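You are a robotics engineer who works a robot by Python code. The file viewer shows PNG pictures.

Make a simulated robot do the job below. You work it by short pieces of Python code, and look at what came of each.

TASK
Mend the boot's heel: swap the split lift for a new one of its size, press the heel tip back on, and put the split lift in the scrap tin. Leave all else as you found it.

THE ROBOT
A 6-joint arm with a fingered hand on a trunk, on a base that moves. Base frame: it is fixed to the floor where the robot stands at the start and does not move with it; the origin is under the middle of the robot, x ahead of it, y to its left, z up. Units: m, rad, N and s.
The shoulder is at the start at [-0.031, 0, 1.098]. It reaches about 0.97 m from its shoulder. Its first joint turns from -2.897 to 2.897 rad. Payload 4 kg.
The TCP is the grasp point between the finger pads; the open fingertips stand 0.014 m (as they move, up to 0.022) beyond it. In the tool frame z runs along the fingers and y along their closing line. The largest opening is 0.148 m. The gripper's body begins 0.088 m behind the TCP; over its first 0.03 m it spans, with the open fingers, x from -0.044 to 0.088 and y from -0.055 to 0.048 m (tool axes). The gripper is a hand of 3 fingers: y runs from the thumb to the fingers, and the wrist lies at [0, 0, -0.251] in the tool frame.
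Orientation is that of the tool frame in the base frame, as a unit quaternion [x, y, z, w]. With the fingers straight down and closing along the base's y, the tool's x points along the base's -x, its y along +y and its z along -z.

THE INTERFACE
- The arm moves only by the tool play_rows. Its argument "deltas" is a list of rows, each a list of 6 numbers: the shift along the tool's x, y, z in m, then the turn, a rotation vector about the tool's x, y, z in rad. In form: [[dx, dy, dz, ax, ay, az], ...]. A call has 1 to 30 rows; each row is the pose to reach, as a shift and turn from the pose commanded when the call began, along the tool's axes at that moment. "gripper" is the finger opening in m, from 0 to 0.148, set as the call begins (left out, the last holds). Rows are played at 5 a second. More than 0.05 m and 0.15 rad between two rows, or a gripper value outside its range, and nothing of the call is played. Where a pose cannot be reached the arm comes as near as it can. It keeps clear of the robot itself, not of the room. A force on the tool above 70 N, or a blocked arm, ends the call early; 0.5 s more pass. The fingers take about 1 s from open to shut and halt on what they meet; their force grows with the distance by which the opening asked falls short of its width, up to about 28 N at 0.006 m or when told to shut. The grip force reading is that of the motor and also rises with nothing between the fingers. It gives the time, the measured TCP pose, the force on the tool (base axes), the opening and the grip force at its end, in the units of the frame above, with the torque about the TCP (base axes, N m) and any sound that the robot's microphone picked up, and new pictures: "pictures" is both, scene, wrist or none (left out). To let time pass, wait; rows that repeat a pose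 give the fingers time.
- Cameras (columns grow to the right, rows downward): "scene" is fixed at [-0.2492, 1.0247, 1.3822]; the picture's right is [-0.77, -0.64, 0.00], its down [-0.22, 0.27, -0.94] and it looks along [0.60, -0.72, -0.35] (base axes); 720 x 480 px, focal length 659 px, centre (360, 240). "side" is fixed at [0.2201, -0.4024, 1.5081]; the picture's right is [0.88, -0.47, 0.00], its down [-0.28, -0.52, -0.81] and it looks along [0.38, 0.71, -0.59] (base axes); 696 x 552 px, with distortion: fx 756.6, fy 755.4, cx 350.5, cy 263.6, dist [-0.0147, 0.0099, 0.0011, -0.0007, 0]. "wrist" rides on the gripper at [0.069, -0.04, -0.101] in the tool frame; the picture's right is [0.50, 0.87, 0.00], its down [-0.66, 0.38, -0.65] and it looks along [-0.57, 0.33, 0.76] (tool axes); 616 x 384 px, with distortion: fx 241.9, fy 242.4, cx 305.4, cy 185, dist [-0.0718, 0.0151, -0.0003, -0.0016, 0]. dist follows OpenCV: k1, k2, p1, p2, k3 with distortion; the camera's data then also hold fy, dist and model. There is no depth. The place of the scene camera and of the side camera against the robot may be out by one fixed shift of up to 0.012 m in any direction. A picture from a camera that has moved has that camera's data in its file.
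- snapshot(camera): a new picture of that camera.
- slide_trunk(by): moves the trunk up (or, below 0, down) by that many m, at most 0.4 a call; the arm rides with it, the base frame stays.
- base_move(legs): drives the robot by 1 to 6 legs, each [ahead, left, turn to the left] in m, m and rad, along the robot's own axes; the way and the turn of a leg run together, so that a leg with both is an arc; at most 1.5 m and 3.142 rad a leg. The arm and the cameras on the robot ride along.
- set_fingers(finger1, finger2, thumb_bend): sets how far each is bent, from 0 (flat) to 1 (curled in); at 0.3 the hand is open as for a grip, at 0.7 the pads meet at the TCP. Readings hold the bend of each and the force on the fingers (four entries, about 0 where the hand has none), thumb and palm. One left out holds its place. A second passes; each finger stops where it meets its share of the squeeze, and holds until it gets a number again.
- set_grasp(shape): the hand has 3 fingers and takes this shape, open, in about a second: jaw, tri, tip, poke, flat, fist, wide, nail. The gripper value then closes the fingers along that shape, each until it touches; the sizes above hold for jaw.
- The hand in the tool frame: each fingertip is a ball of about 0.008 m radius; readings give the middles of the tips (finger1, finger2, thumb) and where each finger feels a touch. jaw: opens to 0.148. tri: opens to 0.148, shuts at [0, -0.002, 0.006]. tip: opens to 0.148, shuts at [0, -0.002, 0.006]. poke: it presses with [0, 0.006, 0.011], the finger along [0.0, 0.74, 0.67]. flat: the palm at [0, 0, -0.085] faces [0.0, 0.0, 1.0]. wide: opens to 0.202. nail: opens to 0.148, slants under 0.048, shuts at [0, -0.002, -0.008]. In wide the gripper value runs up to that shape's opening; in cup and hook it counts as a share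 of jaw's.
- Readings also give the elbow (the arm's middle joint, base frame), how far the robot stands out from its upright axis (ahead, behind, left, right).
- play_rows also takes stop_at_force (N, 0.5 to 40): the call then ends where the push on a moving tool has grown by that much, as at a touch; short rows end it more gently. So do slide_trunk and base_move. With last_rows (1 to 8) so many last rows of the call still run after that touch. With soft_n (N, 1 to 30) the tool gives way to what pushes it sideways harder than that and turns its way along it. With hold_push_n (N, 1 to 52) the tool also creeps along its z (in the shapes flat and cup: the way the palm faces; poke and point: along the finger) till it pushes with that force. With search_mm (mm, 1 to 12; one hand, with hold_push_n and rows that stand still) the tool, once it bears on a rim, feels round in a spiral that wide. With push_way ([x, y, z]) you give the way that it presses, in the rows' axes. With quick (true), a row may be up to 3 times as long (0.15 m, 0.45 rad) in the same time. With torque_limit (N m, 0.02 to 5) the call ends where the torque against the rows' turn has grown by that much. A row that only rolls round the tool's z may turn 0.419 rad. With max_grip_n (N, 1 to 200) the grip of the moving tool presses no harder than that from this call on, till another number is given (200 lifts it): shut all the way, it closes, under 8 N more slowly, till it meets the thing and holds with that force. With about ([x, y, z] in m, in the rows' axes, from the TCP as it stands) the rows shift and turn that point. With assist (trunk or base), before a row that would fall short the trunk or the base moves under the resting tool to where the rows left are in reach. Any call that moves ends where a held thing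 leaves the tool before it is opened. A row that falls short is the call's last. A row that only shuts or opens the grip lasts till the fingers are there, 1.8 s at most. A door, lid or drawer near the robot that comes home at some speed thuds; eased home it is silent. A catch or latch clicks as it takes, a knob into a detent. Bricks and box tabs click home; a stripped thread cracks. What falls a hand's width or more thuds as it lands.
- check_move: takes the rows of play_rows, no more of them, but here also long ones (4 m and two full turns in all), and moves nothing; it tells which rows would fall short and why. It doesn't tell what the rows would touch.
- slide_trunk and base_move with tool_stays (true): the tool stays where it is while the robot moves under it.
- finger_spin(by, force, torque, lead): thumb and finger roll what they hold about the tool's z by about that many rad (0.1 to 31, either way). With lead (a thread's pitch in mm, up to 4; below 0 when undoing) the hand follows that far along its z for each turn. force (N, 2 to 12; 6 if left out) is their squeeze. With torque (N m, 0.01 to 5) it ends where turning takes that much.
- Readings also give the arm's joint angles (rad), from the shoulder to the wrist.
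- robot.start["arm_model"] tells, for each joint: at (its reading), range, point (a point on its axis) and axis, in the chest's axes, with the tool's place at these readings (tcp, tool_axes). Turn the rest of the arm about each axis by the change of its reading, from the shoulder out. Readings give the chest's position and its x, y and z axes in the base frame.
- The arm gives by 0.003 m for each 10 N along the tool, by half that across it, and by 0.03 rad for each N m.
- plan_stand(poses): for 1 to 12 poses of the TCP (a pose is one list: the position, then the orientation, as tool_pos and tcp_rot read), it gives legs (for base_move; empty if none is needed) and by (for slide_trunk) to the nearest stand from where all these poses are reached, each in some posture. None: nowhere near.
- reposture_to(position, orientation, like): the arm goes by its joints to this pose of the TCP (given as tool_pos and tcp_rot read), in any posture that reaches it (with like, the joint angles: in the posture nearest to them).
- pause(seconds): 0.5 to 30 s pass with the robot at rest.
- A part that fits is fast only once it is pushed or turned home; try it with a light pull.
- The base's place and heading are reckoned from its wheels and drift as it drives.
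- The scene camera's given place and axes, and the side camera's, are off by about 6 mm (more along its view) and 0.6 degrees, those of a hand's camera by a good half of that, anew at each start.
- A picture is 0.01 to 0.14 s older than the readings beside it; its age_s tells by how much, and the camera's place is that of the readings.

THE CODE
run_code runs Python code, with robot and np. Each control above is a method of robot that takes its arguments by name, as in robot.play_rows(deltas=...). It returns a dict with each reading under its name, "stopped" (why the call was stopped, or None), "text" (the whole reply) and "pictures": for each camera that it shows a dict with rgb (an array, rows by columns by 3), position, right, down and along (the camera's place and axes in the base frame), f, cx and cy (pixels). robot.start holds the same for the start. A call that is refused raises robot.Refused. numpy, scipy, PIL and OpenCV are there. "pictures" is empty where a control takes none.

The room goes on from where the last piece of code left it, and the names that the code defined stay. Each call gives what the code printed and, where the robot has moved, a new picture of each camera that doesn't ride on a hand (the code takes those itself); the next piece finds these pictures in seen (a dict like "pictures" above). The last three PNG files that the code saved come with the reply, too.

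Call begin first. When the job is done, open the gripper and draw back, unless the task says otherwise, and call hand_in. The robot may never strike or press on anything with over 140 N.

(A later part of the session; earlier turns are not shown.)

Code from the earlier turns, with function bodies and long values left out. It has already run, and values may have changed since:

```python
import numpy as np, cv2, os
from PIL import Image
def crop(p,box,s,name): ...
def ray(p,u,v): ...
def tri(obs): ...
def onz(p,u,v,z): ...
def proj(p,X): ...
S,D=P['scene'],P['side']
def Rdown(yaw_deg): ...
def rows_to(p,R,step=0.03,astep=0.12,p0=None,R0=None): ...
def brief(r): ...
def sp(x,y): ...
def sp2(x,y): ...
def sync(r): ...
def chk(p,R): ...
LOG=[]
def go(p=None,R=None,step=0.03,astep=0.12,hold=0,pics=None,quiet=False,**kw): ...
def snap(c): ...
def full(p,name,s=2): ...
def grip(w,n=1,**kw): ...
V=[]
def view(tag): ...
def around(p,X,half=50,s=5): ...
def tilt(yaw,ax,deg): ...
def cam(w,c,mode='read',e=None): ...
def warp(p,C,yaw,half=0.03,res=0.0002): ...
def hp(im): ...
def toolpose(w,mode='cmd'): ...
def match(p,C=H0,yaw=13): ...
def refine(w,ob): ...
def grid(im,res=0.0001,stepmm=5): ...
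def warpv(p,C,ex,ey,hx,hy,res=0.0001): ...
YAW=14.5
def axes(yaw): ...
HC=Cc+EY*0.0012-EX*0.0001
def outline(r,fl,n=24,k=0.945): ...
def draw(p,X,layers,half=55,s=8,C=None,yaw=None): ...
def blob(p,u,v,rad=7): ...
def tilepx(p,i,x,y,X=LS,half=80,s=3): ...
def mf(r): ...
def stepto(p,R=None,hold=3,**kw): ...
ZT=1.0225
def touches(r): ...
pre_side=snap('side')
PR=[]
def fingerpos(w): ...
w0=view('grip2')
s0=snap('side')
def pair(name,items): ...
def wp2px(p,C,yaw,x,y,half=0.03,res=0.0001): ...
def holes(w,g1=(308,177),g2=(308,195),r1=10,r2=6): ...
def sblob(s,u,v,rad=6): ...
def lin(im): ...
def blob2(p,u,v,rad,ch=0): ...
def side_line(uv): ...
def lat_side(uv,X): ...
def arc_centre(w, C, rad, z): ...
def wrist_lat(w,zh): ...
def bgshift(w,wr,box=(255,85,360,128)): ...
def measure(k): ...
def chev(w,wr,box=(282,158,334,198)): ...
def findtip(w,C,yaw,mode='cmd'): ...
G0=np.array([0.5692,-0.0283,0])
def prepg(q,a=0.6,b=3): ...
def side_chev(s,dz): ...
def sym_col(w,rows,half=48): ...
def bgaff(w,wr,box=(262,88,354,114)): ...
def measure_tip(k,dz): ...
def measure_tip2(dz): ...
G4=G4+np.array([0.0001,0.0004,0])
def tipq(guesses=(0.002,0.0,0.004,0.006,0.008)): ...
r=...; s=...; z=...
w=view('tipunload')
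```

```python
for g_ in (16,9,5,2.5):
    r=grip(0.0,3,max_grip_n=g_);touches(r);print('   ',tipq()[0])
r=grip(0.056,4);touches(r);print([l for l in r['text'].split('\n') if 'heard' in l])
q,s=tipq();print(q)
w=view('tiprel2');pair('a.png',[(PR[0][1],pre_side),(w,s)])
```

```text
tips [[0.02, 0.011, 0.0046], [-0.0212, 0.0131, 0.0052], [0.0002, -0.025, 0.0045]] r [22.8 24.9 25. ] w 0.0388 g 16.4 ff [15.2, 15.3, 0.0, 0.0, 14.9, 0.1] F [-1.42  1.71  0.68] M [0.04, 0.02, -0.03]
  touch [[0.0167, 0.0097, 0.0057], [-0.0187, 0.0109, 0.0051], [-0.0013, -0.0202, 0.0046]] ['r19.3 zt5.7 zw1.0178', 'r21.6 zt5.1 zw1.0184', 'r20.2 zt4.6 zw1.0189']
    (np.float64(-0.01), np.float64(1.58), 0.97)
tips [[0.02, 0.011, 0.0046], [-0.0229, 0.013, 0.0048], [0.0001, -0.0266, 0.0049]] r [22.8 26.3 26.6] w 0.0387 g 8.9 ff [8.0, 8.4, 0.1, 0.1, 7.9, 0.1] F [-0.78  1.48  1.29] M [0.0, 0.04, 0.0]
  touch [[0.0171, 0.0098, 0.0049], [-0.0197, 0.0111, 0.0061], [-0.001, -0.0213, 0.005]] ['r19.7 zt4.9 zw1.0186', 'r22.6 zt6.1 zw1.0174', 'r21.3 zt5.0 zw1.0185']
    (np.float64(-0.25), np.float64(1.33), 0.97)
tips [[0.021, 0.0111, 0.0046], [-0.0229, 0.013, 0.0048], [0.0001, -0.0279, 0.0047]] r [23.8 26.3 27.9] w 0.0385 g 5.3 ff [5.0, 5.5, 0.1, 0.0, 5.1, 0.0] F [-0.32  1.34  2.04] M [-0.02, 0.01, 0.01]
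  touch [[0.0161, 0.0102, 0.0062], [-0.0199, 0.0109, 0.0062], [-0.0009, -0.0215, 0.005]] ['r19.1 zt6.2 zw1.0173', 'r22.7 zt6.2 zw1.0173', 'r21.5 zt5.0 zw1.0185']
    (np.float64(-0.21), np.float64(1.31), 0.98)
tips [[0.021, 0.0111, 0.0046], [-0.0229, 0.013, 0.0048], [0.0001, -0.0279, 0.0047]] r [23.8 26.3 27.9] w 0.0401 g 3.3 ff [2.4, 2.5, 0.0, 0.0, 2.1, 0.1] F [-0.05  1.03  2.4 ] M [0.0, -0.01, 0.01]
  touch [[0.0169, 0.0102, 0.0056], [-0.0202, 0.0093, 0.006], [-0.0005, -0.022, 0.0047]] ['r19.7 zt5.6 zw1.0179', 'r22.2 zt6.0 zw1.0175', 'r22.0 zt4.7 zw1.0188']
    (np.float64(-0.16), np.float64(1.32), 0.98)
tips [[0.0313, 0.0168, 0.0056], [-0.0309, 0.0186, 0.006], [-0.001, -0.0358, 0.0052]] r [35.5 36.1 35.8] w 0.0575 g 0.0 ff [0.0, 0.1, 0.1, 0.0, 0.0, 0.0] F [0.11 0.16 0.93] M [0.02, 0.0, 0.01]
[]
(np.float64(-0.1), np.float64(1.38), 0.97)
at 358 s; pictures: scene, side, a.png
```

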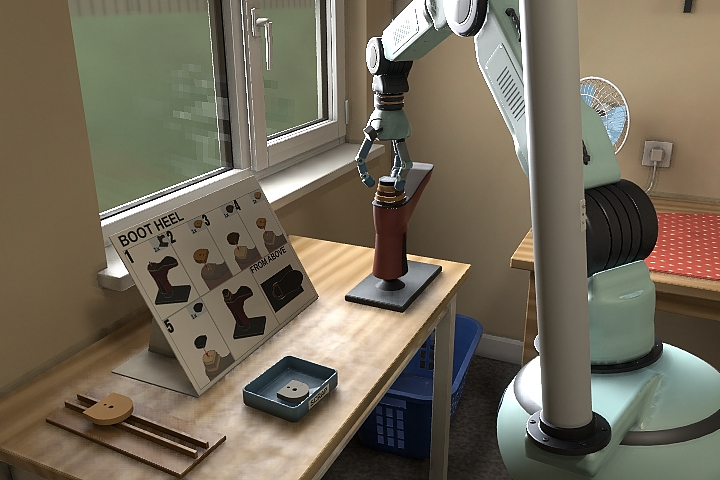

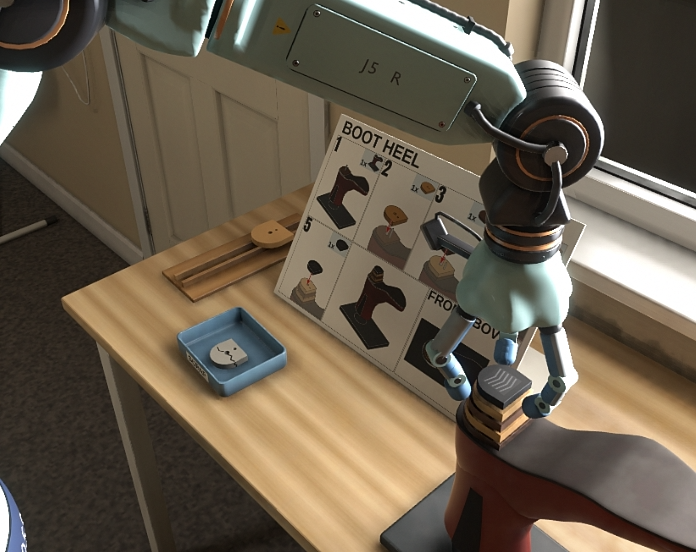

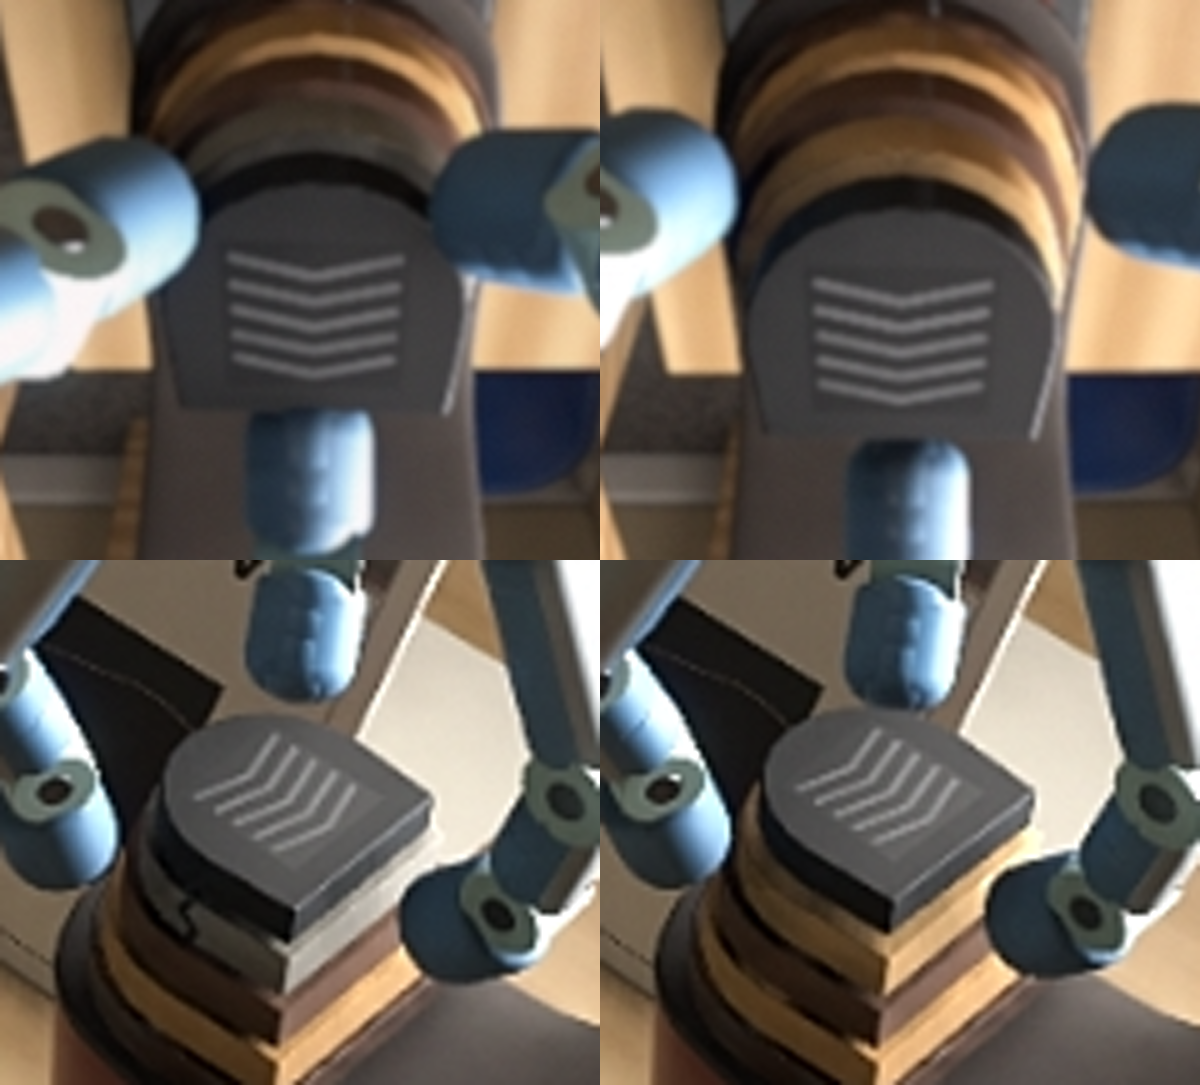

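```python
r=stepto((G4[0],G4[1],1.05),step=0.006,hold=1)
PA=np.array([0.5702,-0.0298,0])
r=grip(0.010,4,max_grip_n=28);touches(r)
r=stepto((PA[0],PA[1],1.042),step=0.004)
z=1.039
def side_corner(s):
    # near corner of the tip against the start picture
    x0,y0,x1,y1=494,397,514,410
    Tm=prepg(D,0.5,2)[y0:y1,x0:x1];Wm=np.array([[1,0,x0],[0,1,y0-1]],np.float32)
    try:
        cc,Wm=cv2.findTransformECC(Tm,prepg(s,0.5,2),Wm,cv2.MOTION_TRANSLATION,(3,100,1e-6),None,1);return np.round(Wm[:,2]-[x0,y0],2),round(cc,2)
    except Exception: return None
while z>1.020:
    r=stepto((PA[0],PA[1],z),hold=1)
    s=snap('side');print('   ',side_corner(s),r['fingertips'])
    if mf(r)[2]>30.0 or 'heard' in r['text']: break
    z-=0.0015
touches(r)
w=view('press');pair('a.png',[(PR[0][1],pre_side),(w,s)])
```

```text
cmd [ 0.5703 -0.0272  1.05  ] meas [0.5695, -0.0279, 1.0503] F [ 0.9  0.6 -1.1] M [0.0, -0.01, -0.02] ff [0.1, 0.0, 0.0, 0.0, 0.0, 0.0] w 0.0581  []
tips [[0.0104, 0.0065, 0.0062], [-0.0105, 0.0064, 0.0062], [0.0003, -0.0128, 0.0057]] r [12.3 12.3 12.8] w 0.0101 g 0.0 ff [0.1, 0.1, 0.1, 0.0, 0.1, 0.0] F [0.11 0.   0.01] M [0.02, -0.03, 0.01]
cmd [ 0.5702 -0.0298  1.042 ] meas [0.5683, -0.0287, 1.0421] F [-0.23 -0.06 -0.13] M [0.01, 0.0, 0.02] ff [0.1, 0.0, 0.0, 0.1, 0.0, 0.0] w 0.0101  []
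cmd [ 0.5702 -0.0298  1.039 ] meas [0.5693, -0.0303, 1.039] F [ 0.1 -0.4 -0.3] M [-0.01, 0.0, 0.01] ff [0.0, 0.0, 0.1, 0.0, 0.3, 0.1] w 0.0102  []
    (array([-0.09, -1.37]), 0.78) [[0.0104, 0.0065, 0.0062], [-0.0105, 0.0064, 0.0062], [0.0003, -0.0128, 0.0057]]
cmd [ 0.5702 -0.0298  1.0375] meas [0.5691, -0.0302, 1.0387] F [-1.2 -0.1  4.5] M [0.02, 0.02, -0.01] ff [0.8, 1.5, 0.1, 0.0, 1.7, 0.0] w 0.0102  []
    (array([-0.17, -1.22]), 0.77) [[0.0116, 0.0061, 0.0063], [-0.0105, 0.0064, 0.0062], [0.0003, -0.0128, 0.0057]]
cmd [ 0.5702 -0.0298  1.036 ] meas [0.5689, -0.0302, 1.0386] F [ 0.6 -1.   7.5] M [0.0, -0.01, 0.01] ff [1.9, 2.3, 0.0, 0.0, 2.4, 0.1] w 0.0104  []
    (array([-0.22, -1.13]), 0.77) [[0.0116, 0.0061, 0.0063], [-0.0117, 0.0069, 0.0058], [0.0003, -0.0128, 0.0057]]
cmd [ 0.5702 -0.0298  1.0345] meas [0.5695, -0.0303, 1.0387] F [-2.1 -0.9  9.2] M [0.01, 0.07, 0.01] ff [2.6, 2.9, 0.0, 0.0, 3.6, 0.1] w 0.0099  []
    (array([-0.21, -1.2 ]), 0.77) [[0.0108, 0.0057, 0.0056], [-0.0112, 0.0059, 0.0056], [0.0003, -0.0128, 0.0057]]
cmd [ 0.5702 -0.0298  1.033 ] meas [0.5693, -0.0303, 1.0386] F [-0.8 -0.7 10.5] M [-0.02, 0.02, 0.03] ff [3.4, 4.1, 0.0, 0.1, 3.2, 0.0] w 0.0099  []
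    (array([-0.18, -1.1 ]), 0.77) [[0.0108, 0.0057, 0.0056], [-0.0112, 0.0059, 0.0056], [0.0003, -0.0128, 0.0057]]
cmd [ 0.5702 -0.0298  1.0315] meas [0.5685, -0.0302, 1.0368] F [-1.   0.  10.7] M [-0.01, -0.03, -0.01] ff [3.9, 4.5, 0.0, 0.1, 2.4, 0.1] w 0.01  ['heard: snap']
    (array([-0.24,  0.14]), 0.81) [[0.0108, 0.0057, 0.0056], [-0.0112, 0.0059, 0.0056], [0.0003, -0.0128, 0.0057]]
tips [[0.0108, 0.0057, 0.0056], [-0.0112, 0.0059, 0.0056], [0.0003, -0.0128, 0.0057]] r [12.2 12.7 12.8] w 0.01 g 0.0 ff [3.9, 4.5, 0.0, 0.1, 2.4, 0.1] F [-1.   0.  10.7] M [-0.01, -0.03, -0.01]
  touch [[0.0093, 0.0057, 0.0151], [-0.0086, 0.0062, 0.015], [0.0007, -0.0139, 0.0152]] ['r10.9 zt15.1 zw1.0164', 'r10.6 zt15.0 zw1.0165', 'r13.9 zt15.2 zw1.0163']
at 366 s; pictures: scene, side, a.png
```

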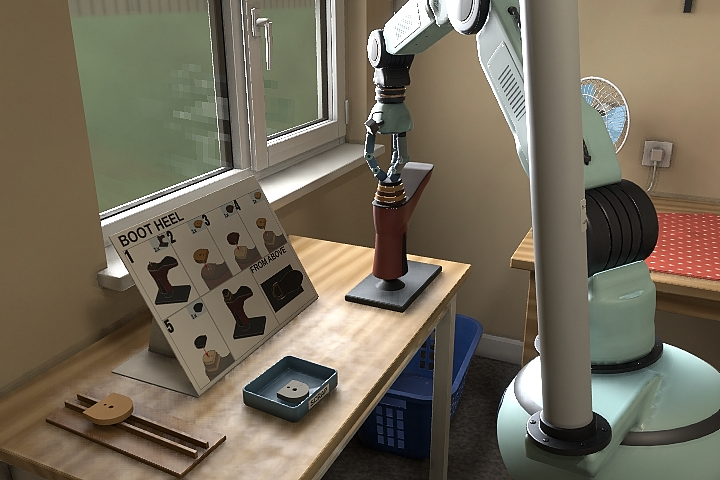

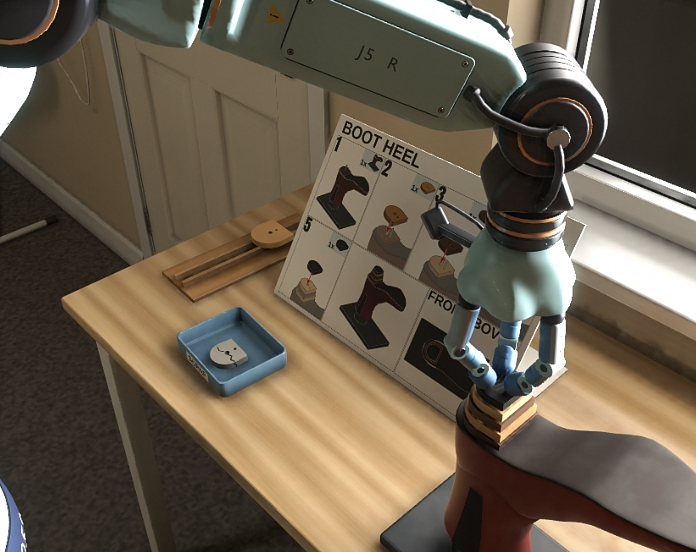

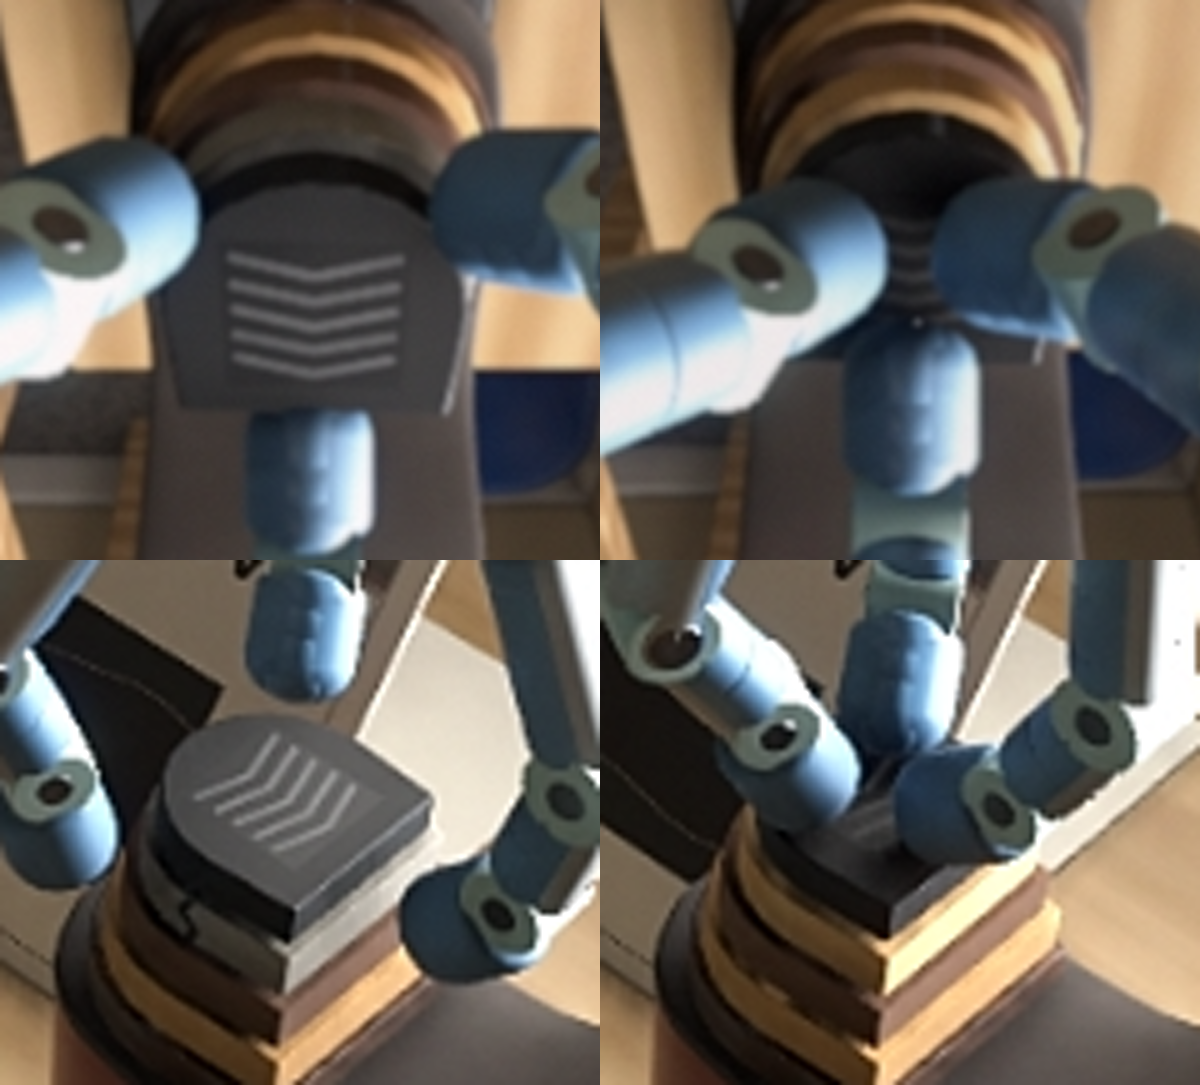

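```python
for z in (1.029,1.0265):
    r=stepto((PA[0],PA[1],z),hold=2);print('   ',side_corner(snap('side')))
r=stepto((PA[0],PA[1],1.05),step=0.004,hold=1)
r=grip(0.06,3)
r=stepto((G0[0],G0[1],1.0262),step=0.005)
q,s=tipq((0.0,));print(q,'start:',side_chev(D,0),side_chev(pre_side,0))
w=view('seated');wpre=[v for v in V if v['tag']=='pre'][0]
print(findtip(w,np.array([HC[0],HC[1],ZT]),YAW),findtip(wpre,np.array([HC[0],HC[1],ZT]),YAW))
pair('a.png',[(wpre,pre_side),(w,s)])
```

```text
cmd [ 0.5702 -0.0298  1.029 ] meas [0.5685, -0.0305, 1.0371] F [ 0.23 -0.69 14.18] M [-0.02, 0.01, -0.03] ff [3.8, 5.1, 0.1, 0.0, 5.1, 0.0] w 0.0106  []
    (array([-13.48,   6.68]), 0.3)
cmd [ 0.5702 -0.0298  1.0265] meas [0.5685, -0.0305, 1.0369] F [-0.95 -1.58 21.88] M [0.01, 0.08, 0.04] ff [4.6, 8.2, 0.0, 0.1, 9.1, 0.0] w 0.0107  []
    (array([-0.3 ,  0.73]), 0.79)
cmd [ 0.5702 -0.0298  1.05  ] meas [0.57, -0.0295, 1.0504] F [-0.4 -0.2  0.1] M [0.01, 0.0, -0.02] ff [0.0, 0.0, 0.1, 0.0, 0.0, 0.0] w 0.0096  []
cmd [ 0.5692 -0.0283  1.0262] meas [0.567, -0.0292, 1.0273] F [ 0.01 -0.22  0.24] M [-0.02, 0.01, -0.01] ff [0.1, 0.0, 0.0, 0.0, 0.1, 0.0] w 0.0592  []
(np.float64(0.0), np.float64(-0.93), 0.97) start: (np.float64(-0.0), np.float64(-0.31), 0.98) (np.float64(-0.08), np.float64(-0.41), 0.98)
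(array([ 0.5713, -0.0283,  1.0225]), np.float64(13.929104466895406), np.float64(0.979087282468404), 0.9890390063699731) (array([ 0.5697, -0.0299,  1.0225]), np.float64(14.279890512612251), np.float64(0.9956491193144238), 0.9876628941204293)
at 372 s; pictures: scene, side, a.png
```

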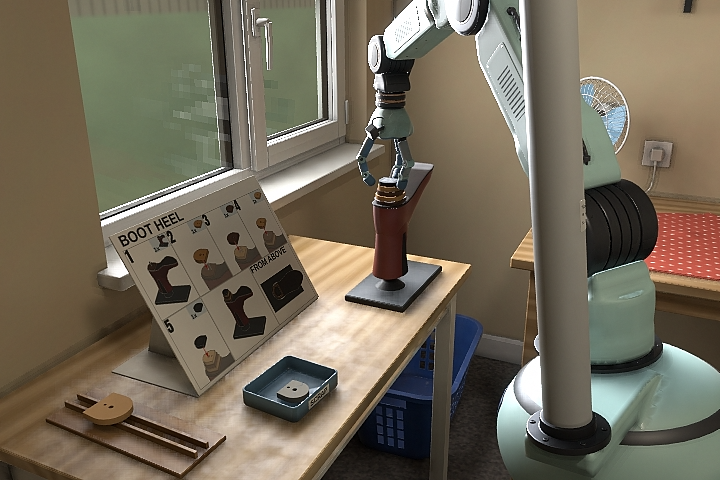

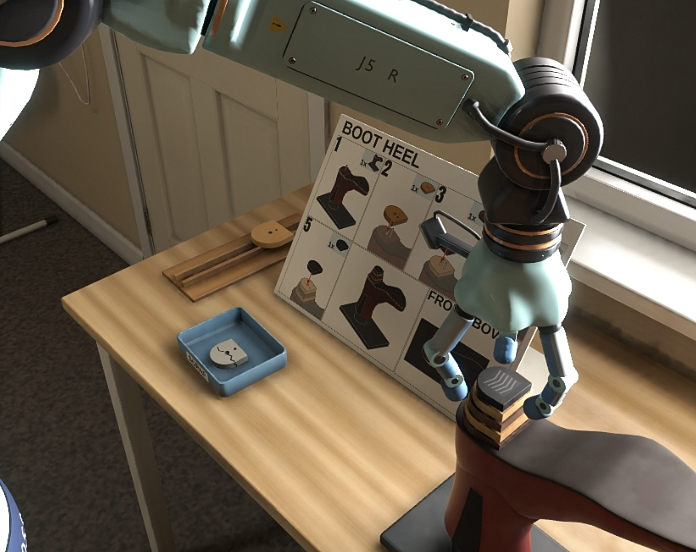

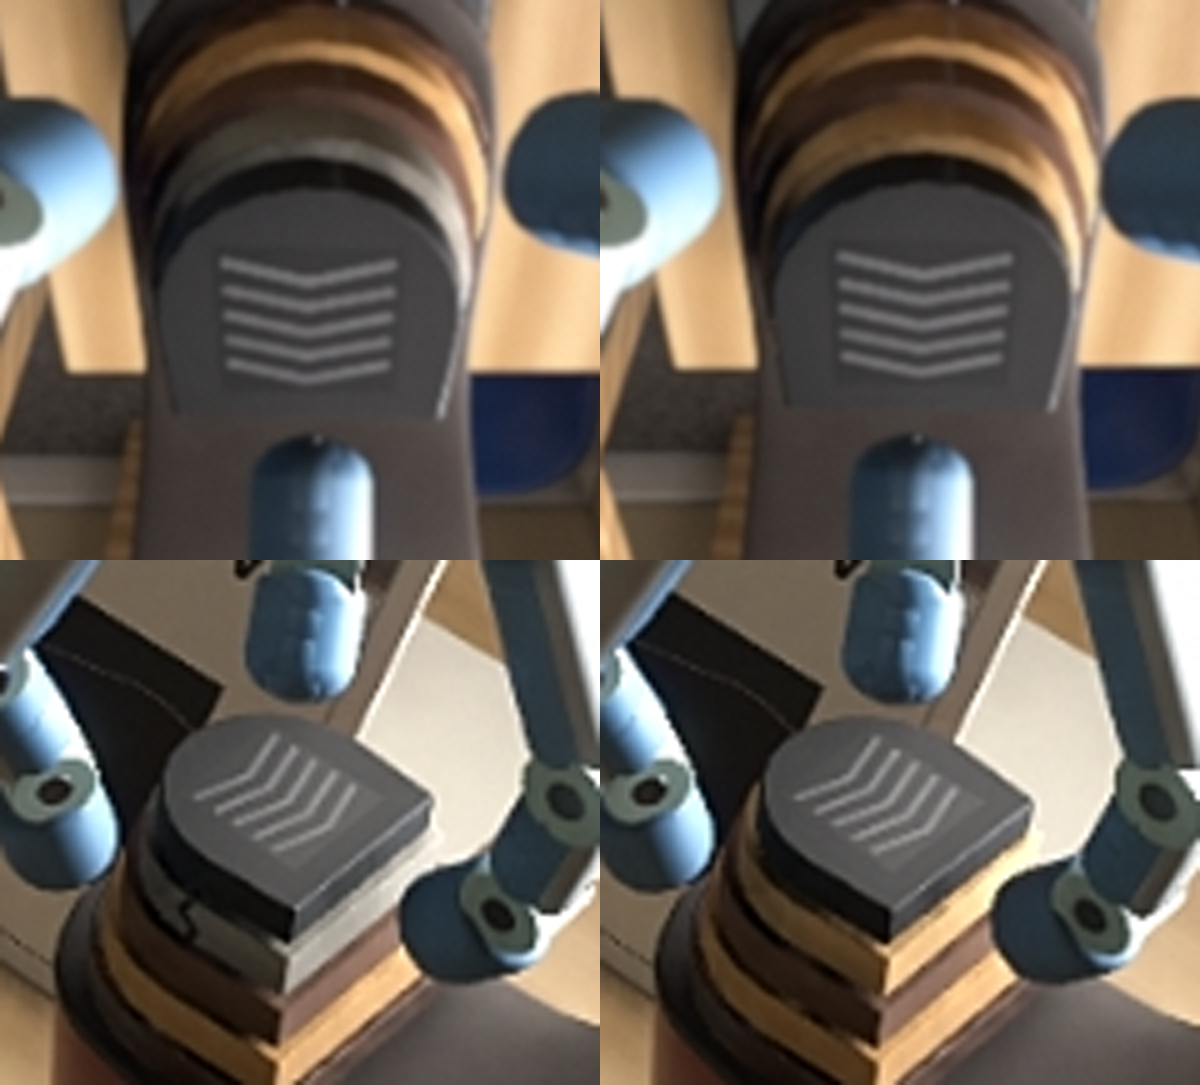

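```python
Gp=G0+np.array([0.0008,0.0005,0])
r=stepto((Gp[0],Gp[1],1.0248),hold=2)
r=grip(0.048,2);r=grip(0.0,5,max_grip_n=4);r=grip(0.0,3,max_grip_n=12);touches(r)
z=1.0248
for i in range(5):
    z+=0.0007
    r=stepto((Gp[0],Gp[1],z),hold=2);print('   ',tipq((0.0,))[0])
    if mf(r)[2]<-3.5: break
r=stepto((Gp[0],Gp[1],1.0248),hold=2)
r=grip(0.0,2,max_grip_n=4);r=grip(0.07,4);touches(r)
r=stepto((Gp[0],Gp[1],1.07),step=0.008,hold=2)
q,s=tipq((0.0,));print(q)
crop(s,(440,350,560,470),8,'a.png')
```

```text
cmd [ 0.57   -0.0278  1.0248] meas [0.5689, -0.0288, 1.0256] F [-0.5   0.11  0.38] M [0.01, -0.01, -0.01] ff [0.0, 0.1, 0.0, 0.0, 0.0, 0.0] w 0.0592  []
tips [[0.0227, 0.0126, 0.0059], [-0.0231, 0.0138, 0.0059], [0.0002, -0.0245, 0.0047]] r [26.  26.9 24.5] w 0.0371 g 12.4 ff [10.9, 10.8, 0.0, 0.0, 9.8, 0.0] F [ 0.78  0.32 -0.08] M [0.01, 0.03, -0.01]
  touch [[0.0175, 0.0114, 0.0059], [-0.0189, 0.0118, 0.006], [-0.0005, -0.0202, 0.0053]] ['r20.9 zt5.9 zw1.0189', 'r22.3 zt6.0 zw1.0188', 'r20.2 zt5.3 zw1.0195']
cmd [ 0.57   -0.0278  1.0255] meas [0.5688, -0.0273, 1.0254] F [ 0.16  0.52 -0.41] M [0.0, -0.02, 0.0] ff [10.4, 10.7, 0.1, 0.0, 9.9, 0.0] w 0.0371  []
    (np.float64(0.01), np.float64(-0.92), 0.97)
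cmd [ 0.57   -0.0278  1.0262] meas [0.5688, -0.0273, 1.0255] F [-0.94  0.58 -2.64] M [0.02, -0.02, 0.01] ff [10.4, 10.8, 0.0, 0.0, 9.9, 0.0] w 0.0371  []
    (np.float64(0.03), np.float64(-0.95), 0.98)
cmd [ 0.57   -0.0278  1.0269] meas [0.5686, -0.0272, 1.026] F [-1.46  0.66 -5.67] M [0.0, 0.04, 0.02] ff [10.0, 10.6, 0.1, 0.0, 9.8, 0.0] w 0.0371  []
    (np.float64(0.04), np.float64(-0.92), 0.97)
cmd [ 0.57   -0.0278  1.0248] meas [0.5686, -0.0272, 1.0256] F [-0.97  0.23  0.09] M [0.03, 0.02, 0.02] ff [10.2, 10.9, 0.1, 0.1, 10.0, 0.0] w 0.0371  []
tips [[0.0367, 0.022, 0.0062], [-0.0367, 0.022, 0.0061], [-0.0006, -0.0436, 0.0053]] r [42.8 42.8 43.6] w 0.0699 g 0.1 ff [0.0, 0.0, 0.0, 0.0, 0.1, 0.0] F [-0.16  0.18 -0.37] M [0.03, -0.02, -0.03]
cmd [ 0.57   -0.0278  1.07  ] meas [0.568, -0.0269, 1.0705] F [-0.25  0.26  0.02] M [-0.01, 0.01, 0.0] ff [0.1, 0.1, 0.0, 0.0, 0.0, 0.1] w 0.0699  []
(np.float64(0.05), np.float64(-0.88), 0.97)
at 385 s; pictures: scene, side, a.png
```

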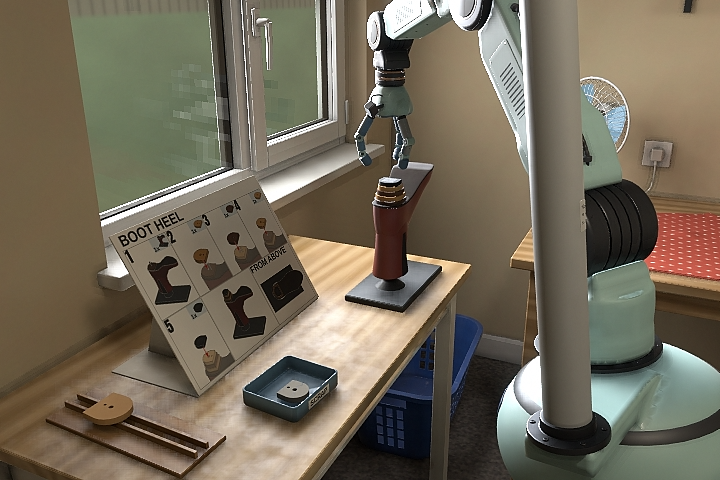

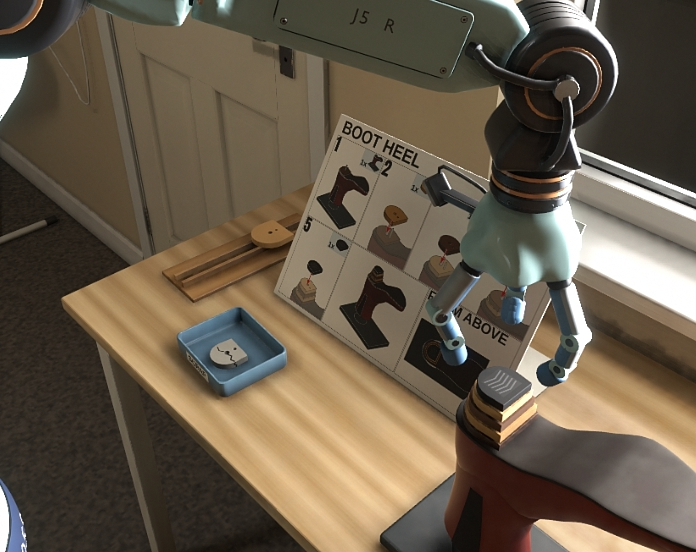

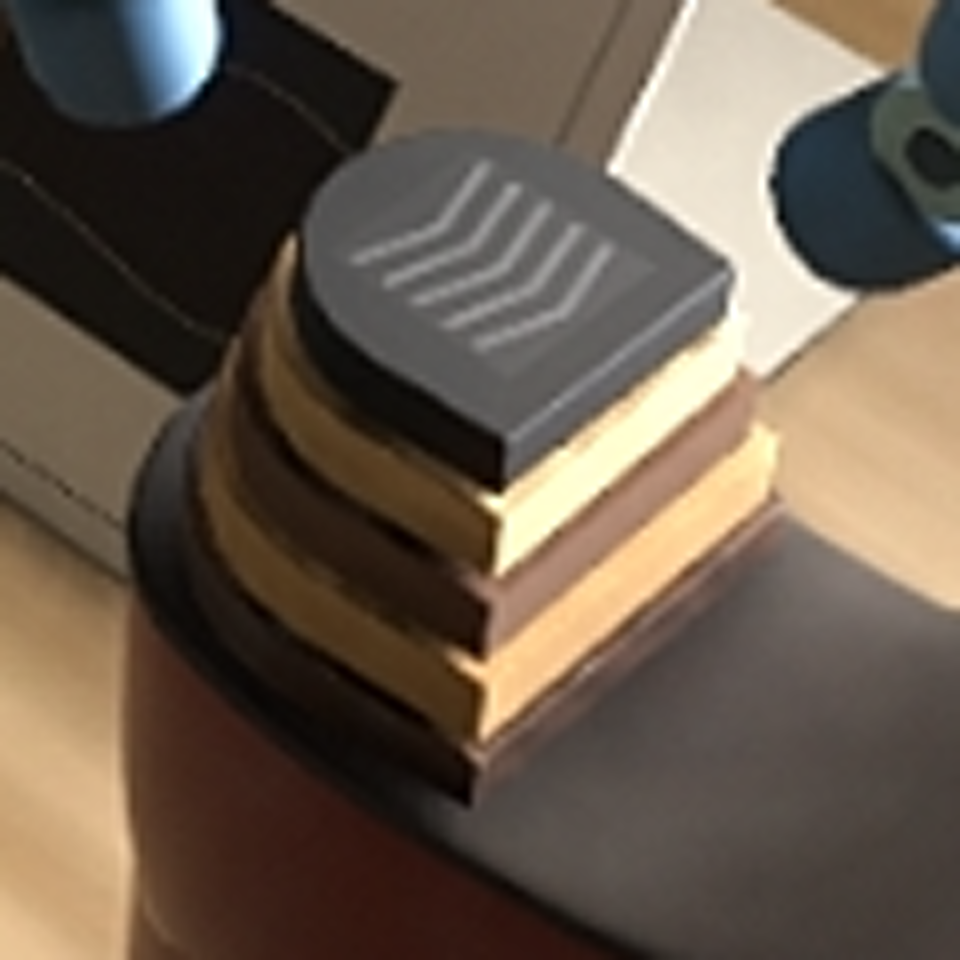

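```python
go((Gp[0],Gp[1],1.16),quiet=True,gripper=0.148,max_grip_n=200)
r=go((0.40,0.25,1.22),Rdown(-20),hold=2)
r=robot.pause(seconds=3)
s=snap('side');sc=snap('scene');print(side_chev(s,0))
Image.fromarray(np.hstack([cv2.resize(q['rgb'][140:480,20:480],None,fx=2,fy=2,interpolation=cv2.INTER_CUBIC) for q in (S,sc)])).save('a.png')
Image.fromarray(np.hstack([cv2.resize(q['rgb'][190:552,140:600],None,fx=2,fy=2,interpolation=cv2.INTER_CUBIC) for q in (D,s)])).save('b.png')
print([(x['clock'],l) for x in LOG for l in x['text'].split('\n') if 'heard' in l],[x['stopped'] for x in LOG if x['stopped']])
```

```text
pos [0.3974, 0.2504, 1.2219] err mm [-2.6  0.4  1.9] rot err deg [ 0.11 -0.02 -0.04] F [-0.1, -0.3, -0.2] M [0.0, 0.0, 0.04] w 0.147 g 0.0 ff [0.0, 0.1, 0.0, 0.1, 0.0, 0.0] stop None []
(np.float64(0.05), np.float64(-0.87), 0.96)
[(139.2, 'heard: pop'), (365.9, 'heard: snap')] []
at 392 s; pictures: scene, side, a.png, b.png
```

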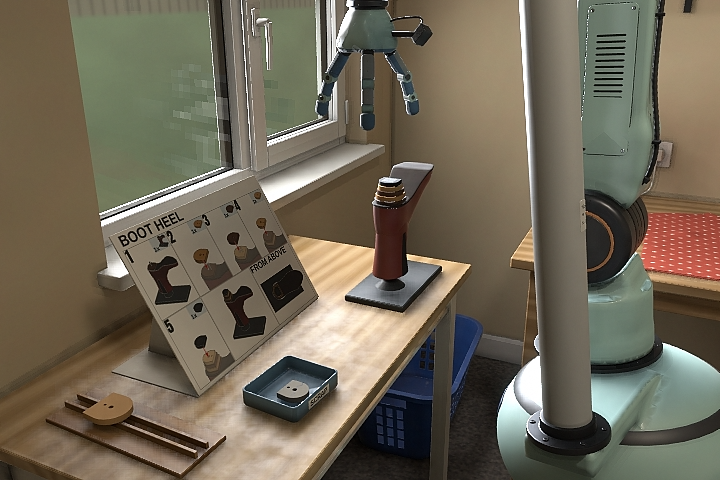

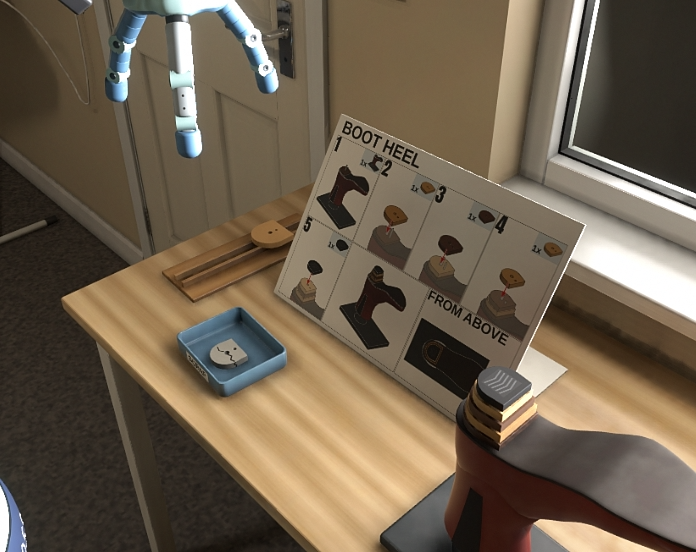

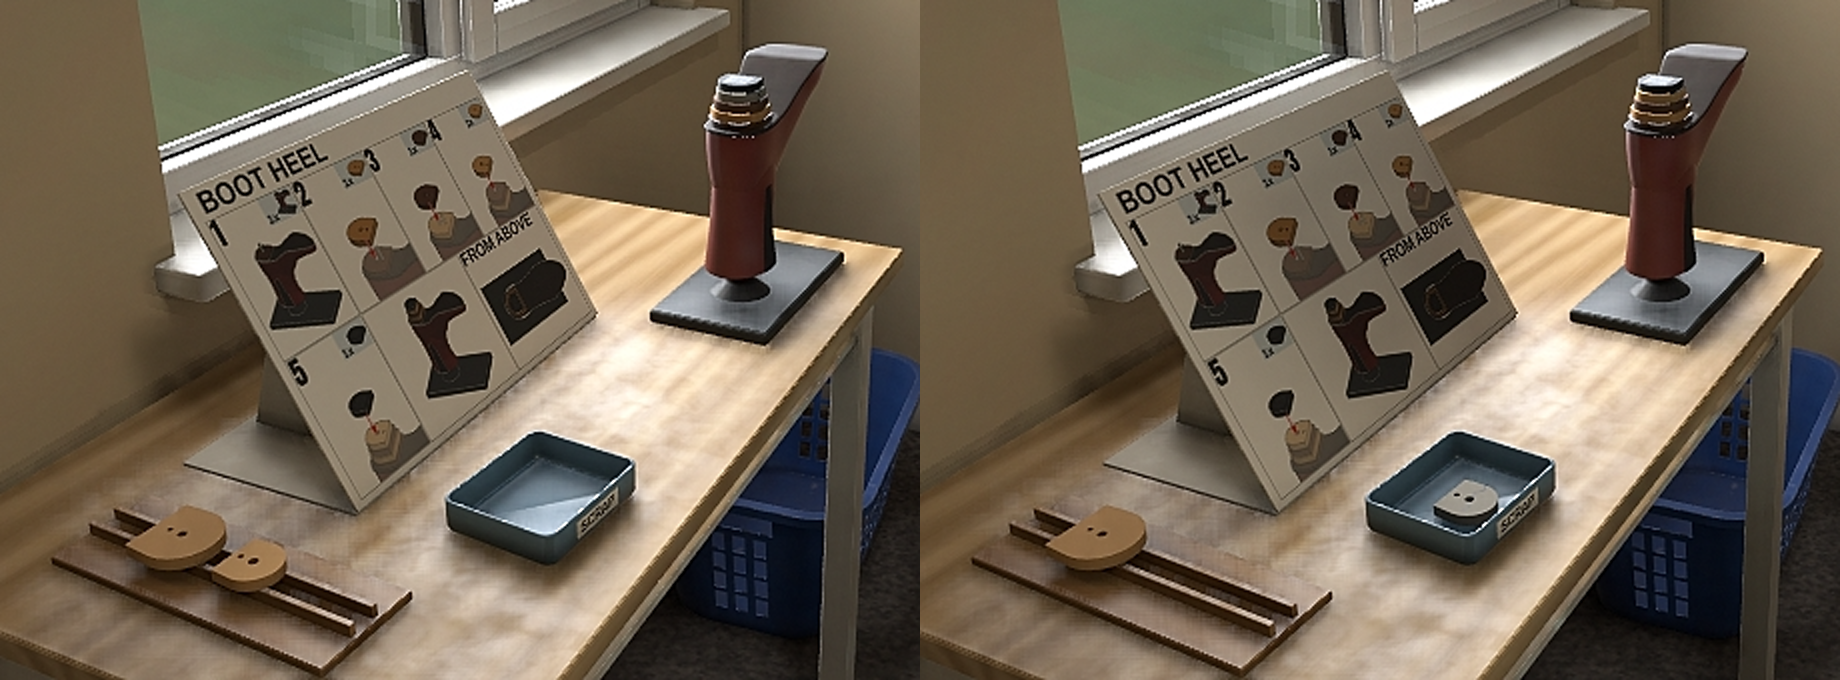

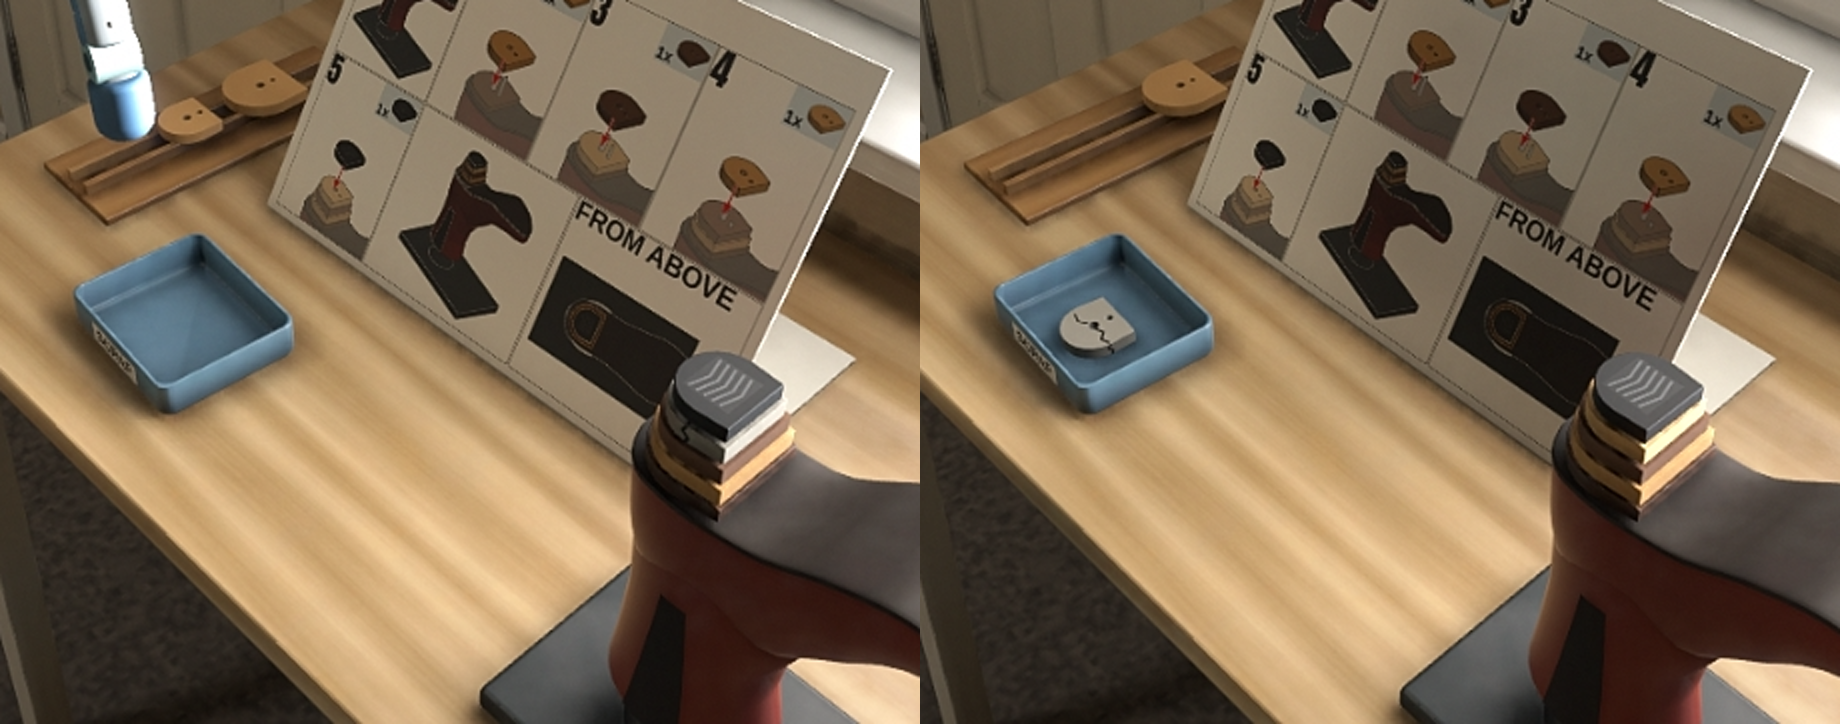

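Request:
hand_in()

```text
Handed in.
```

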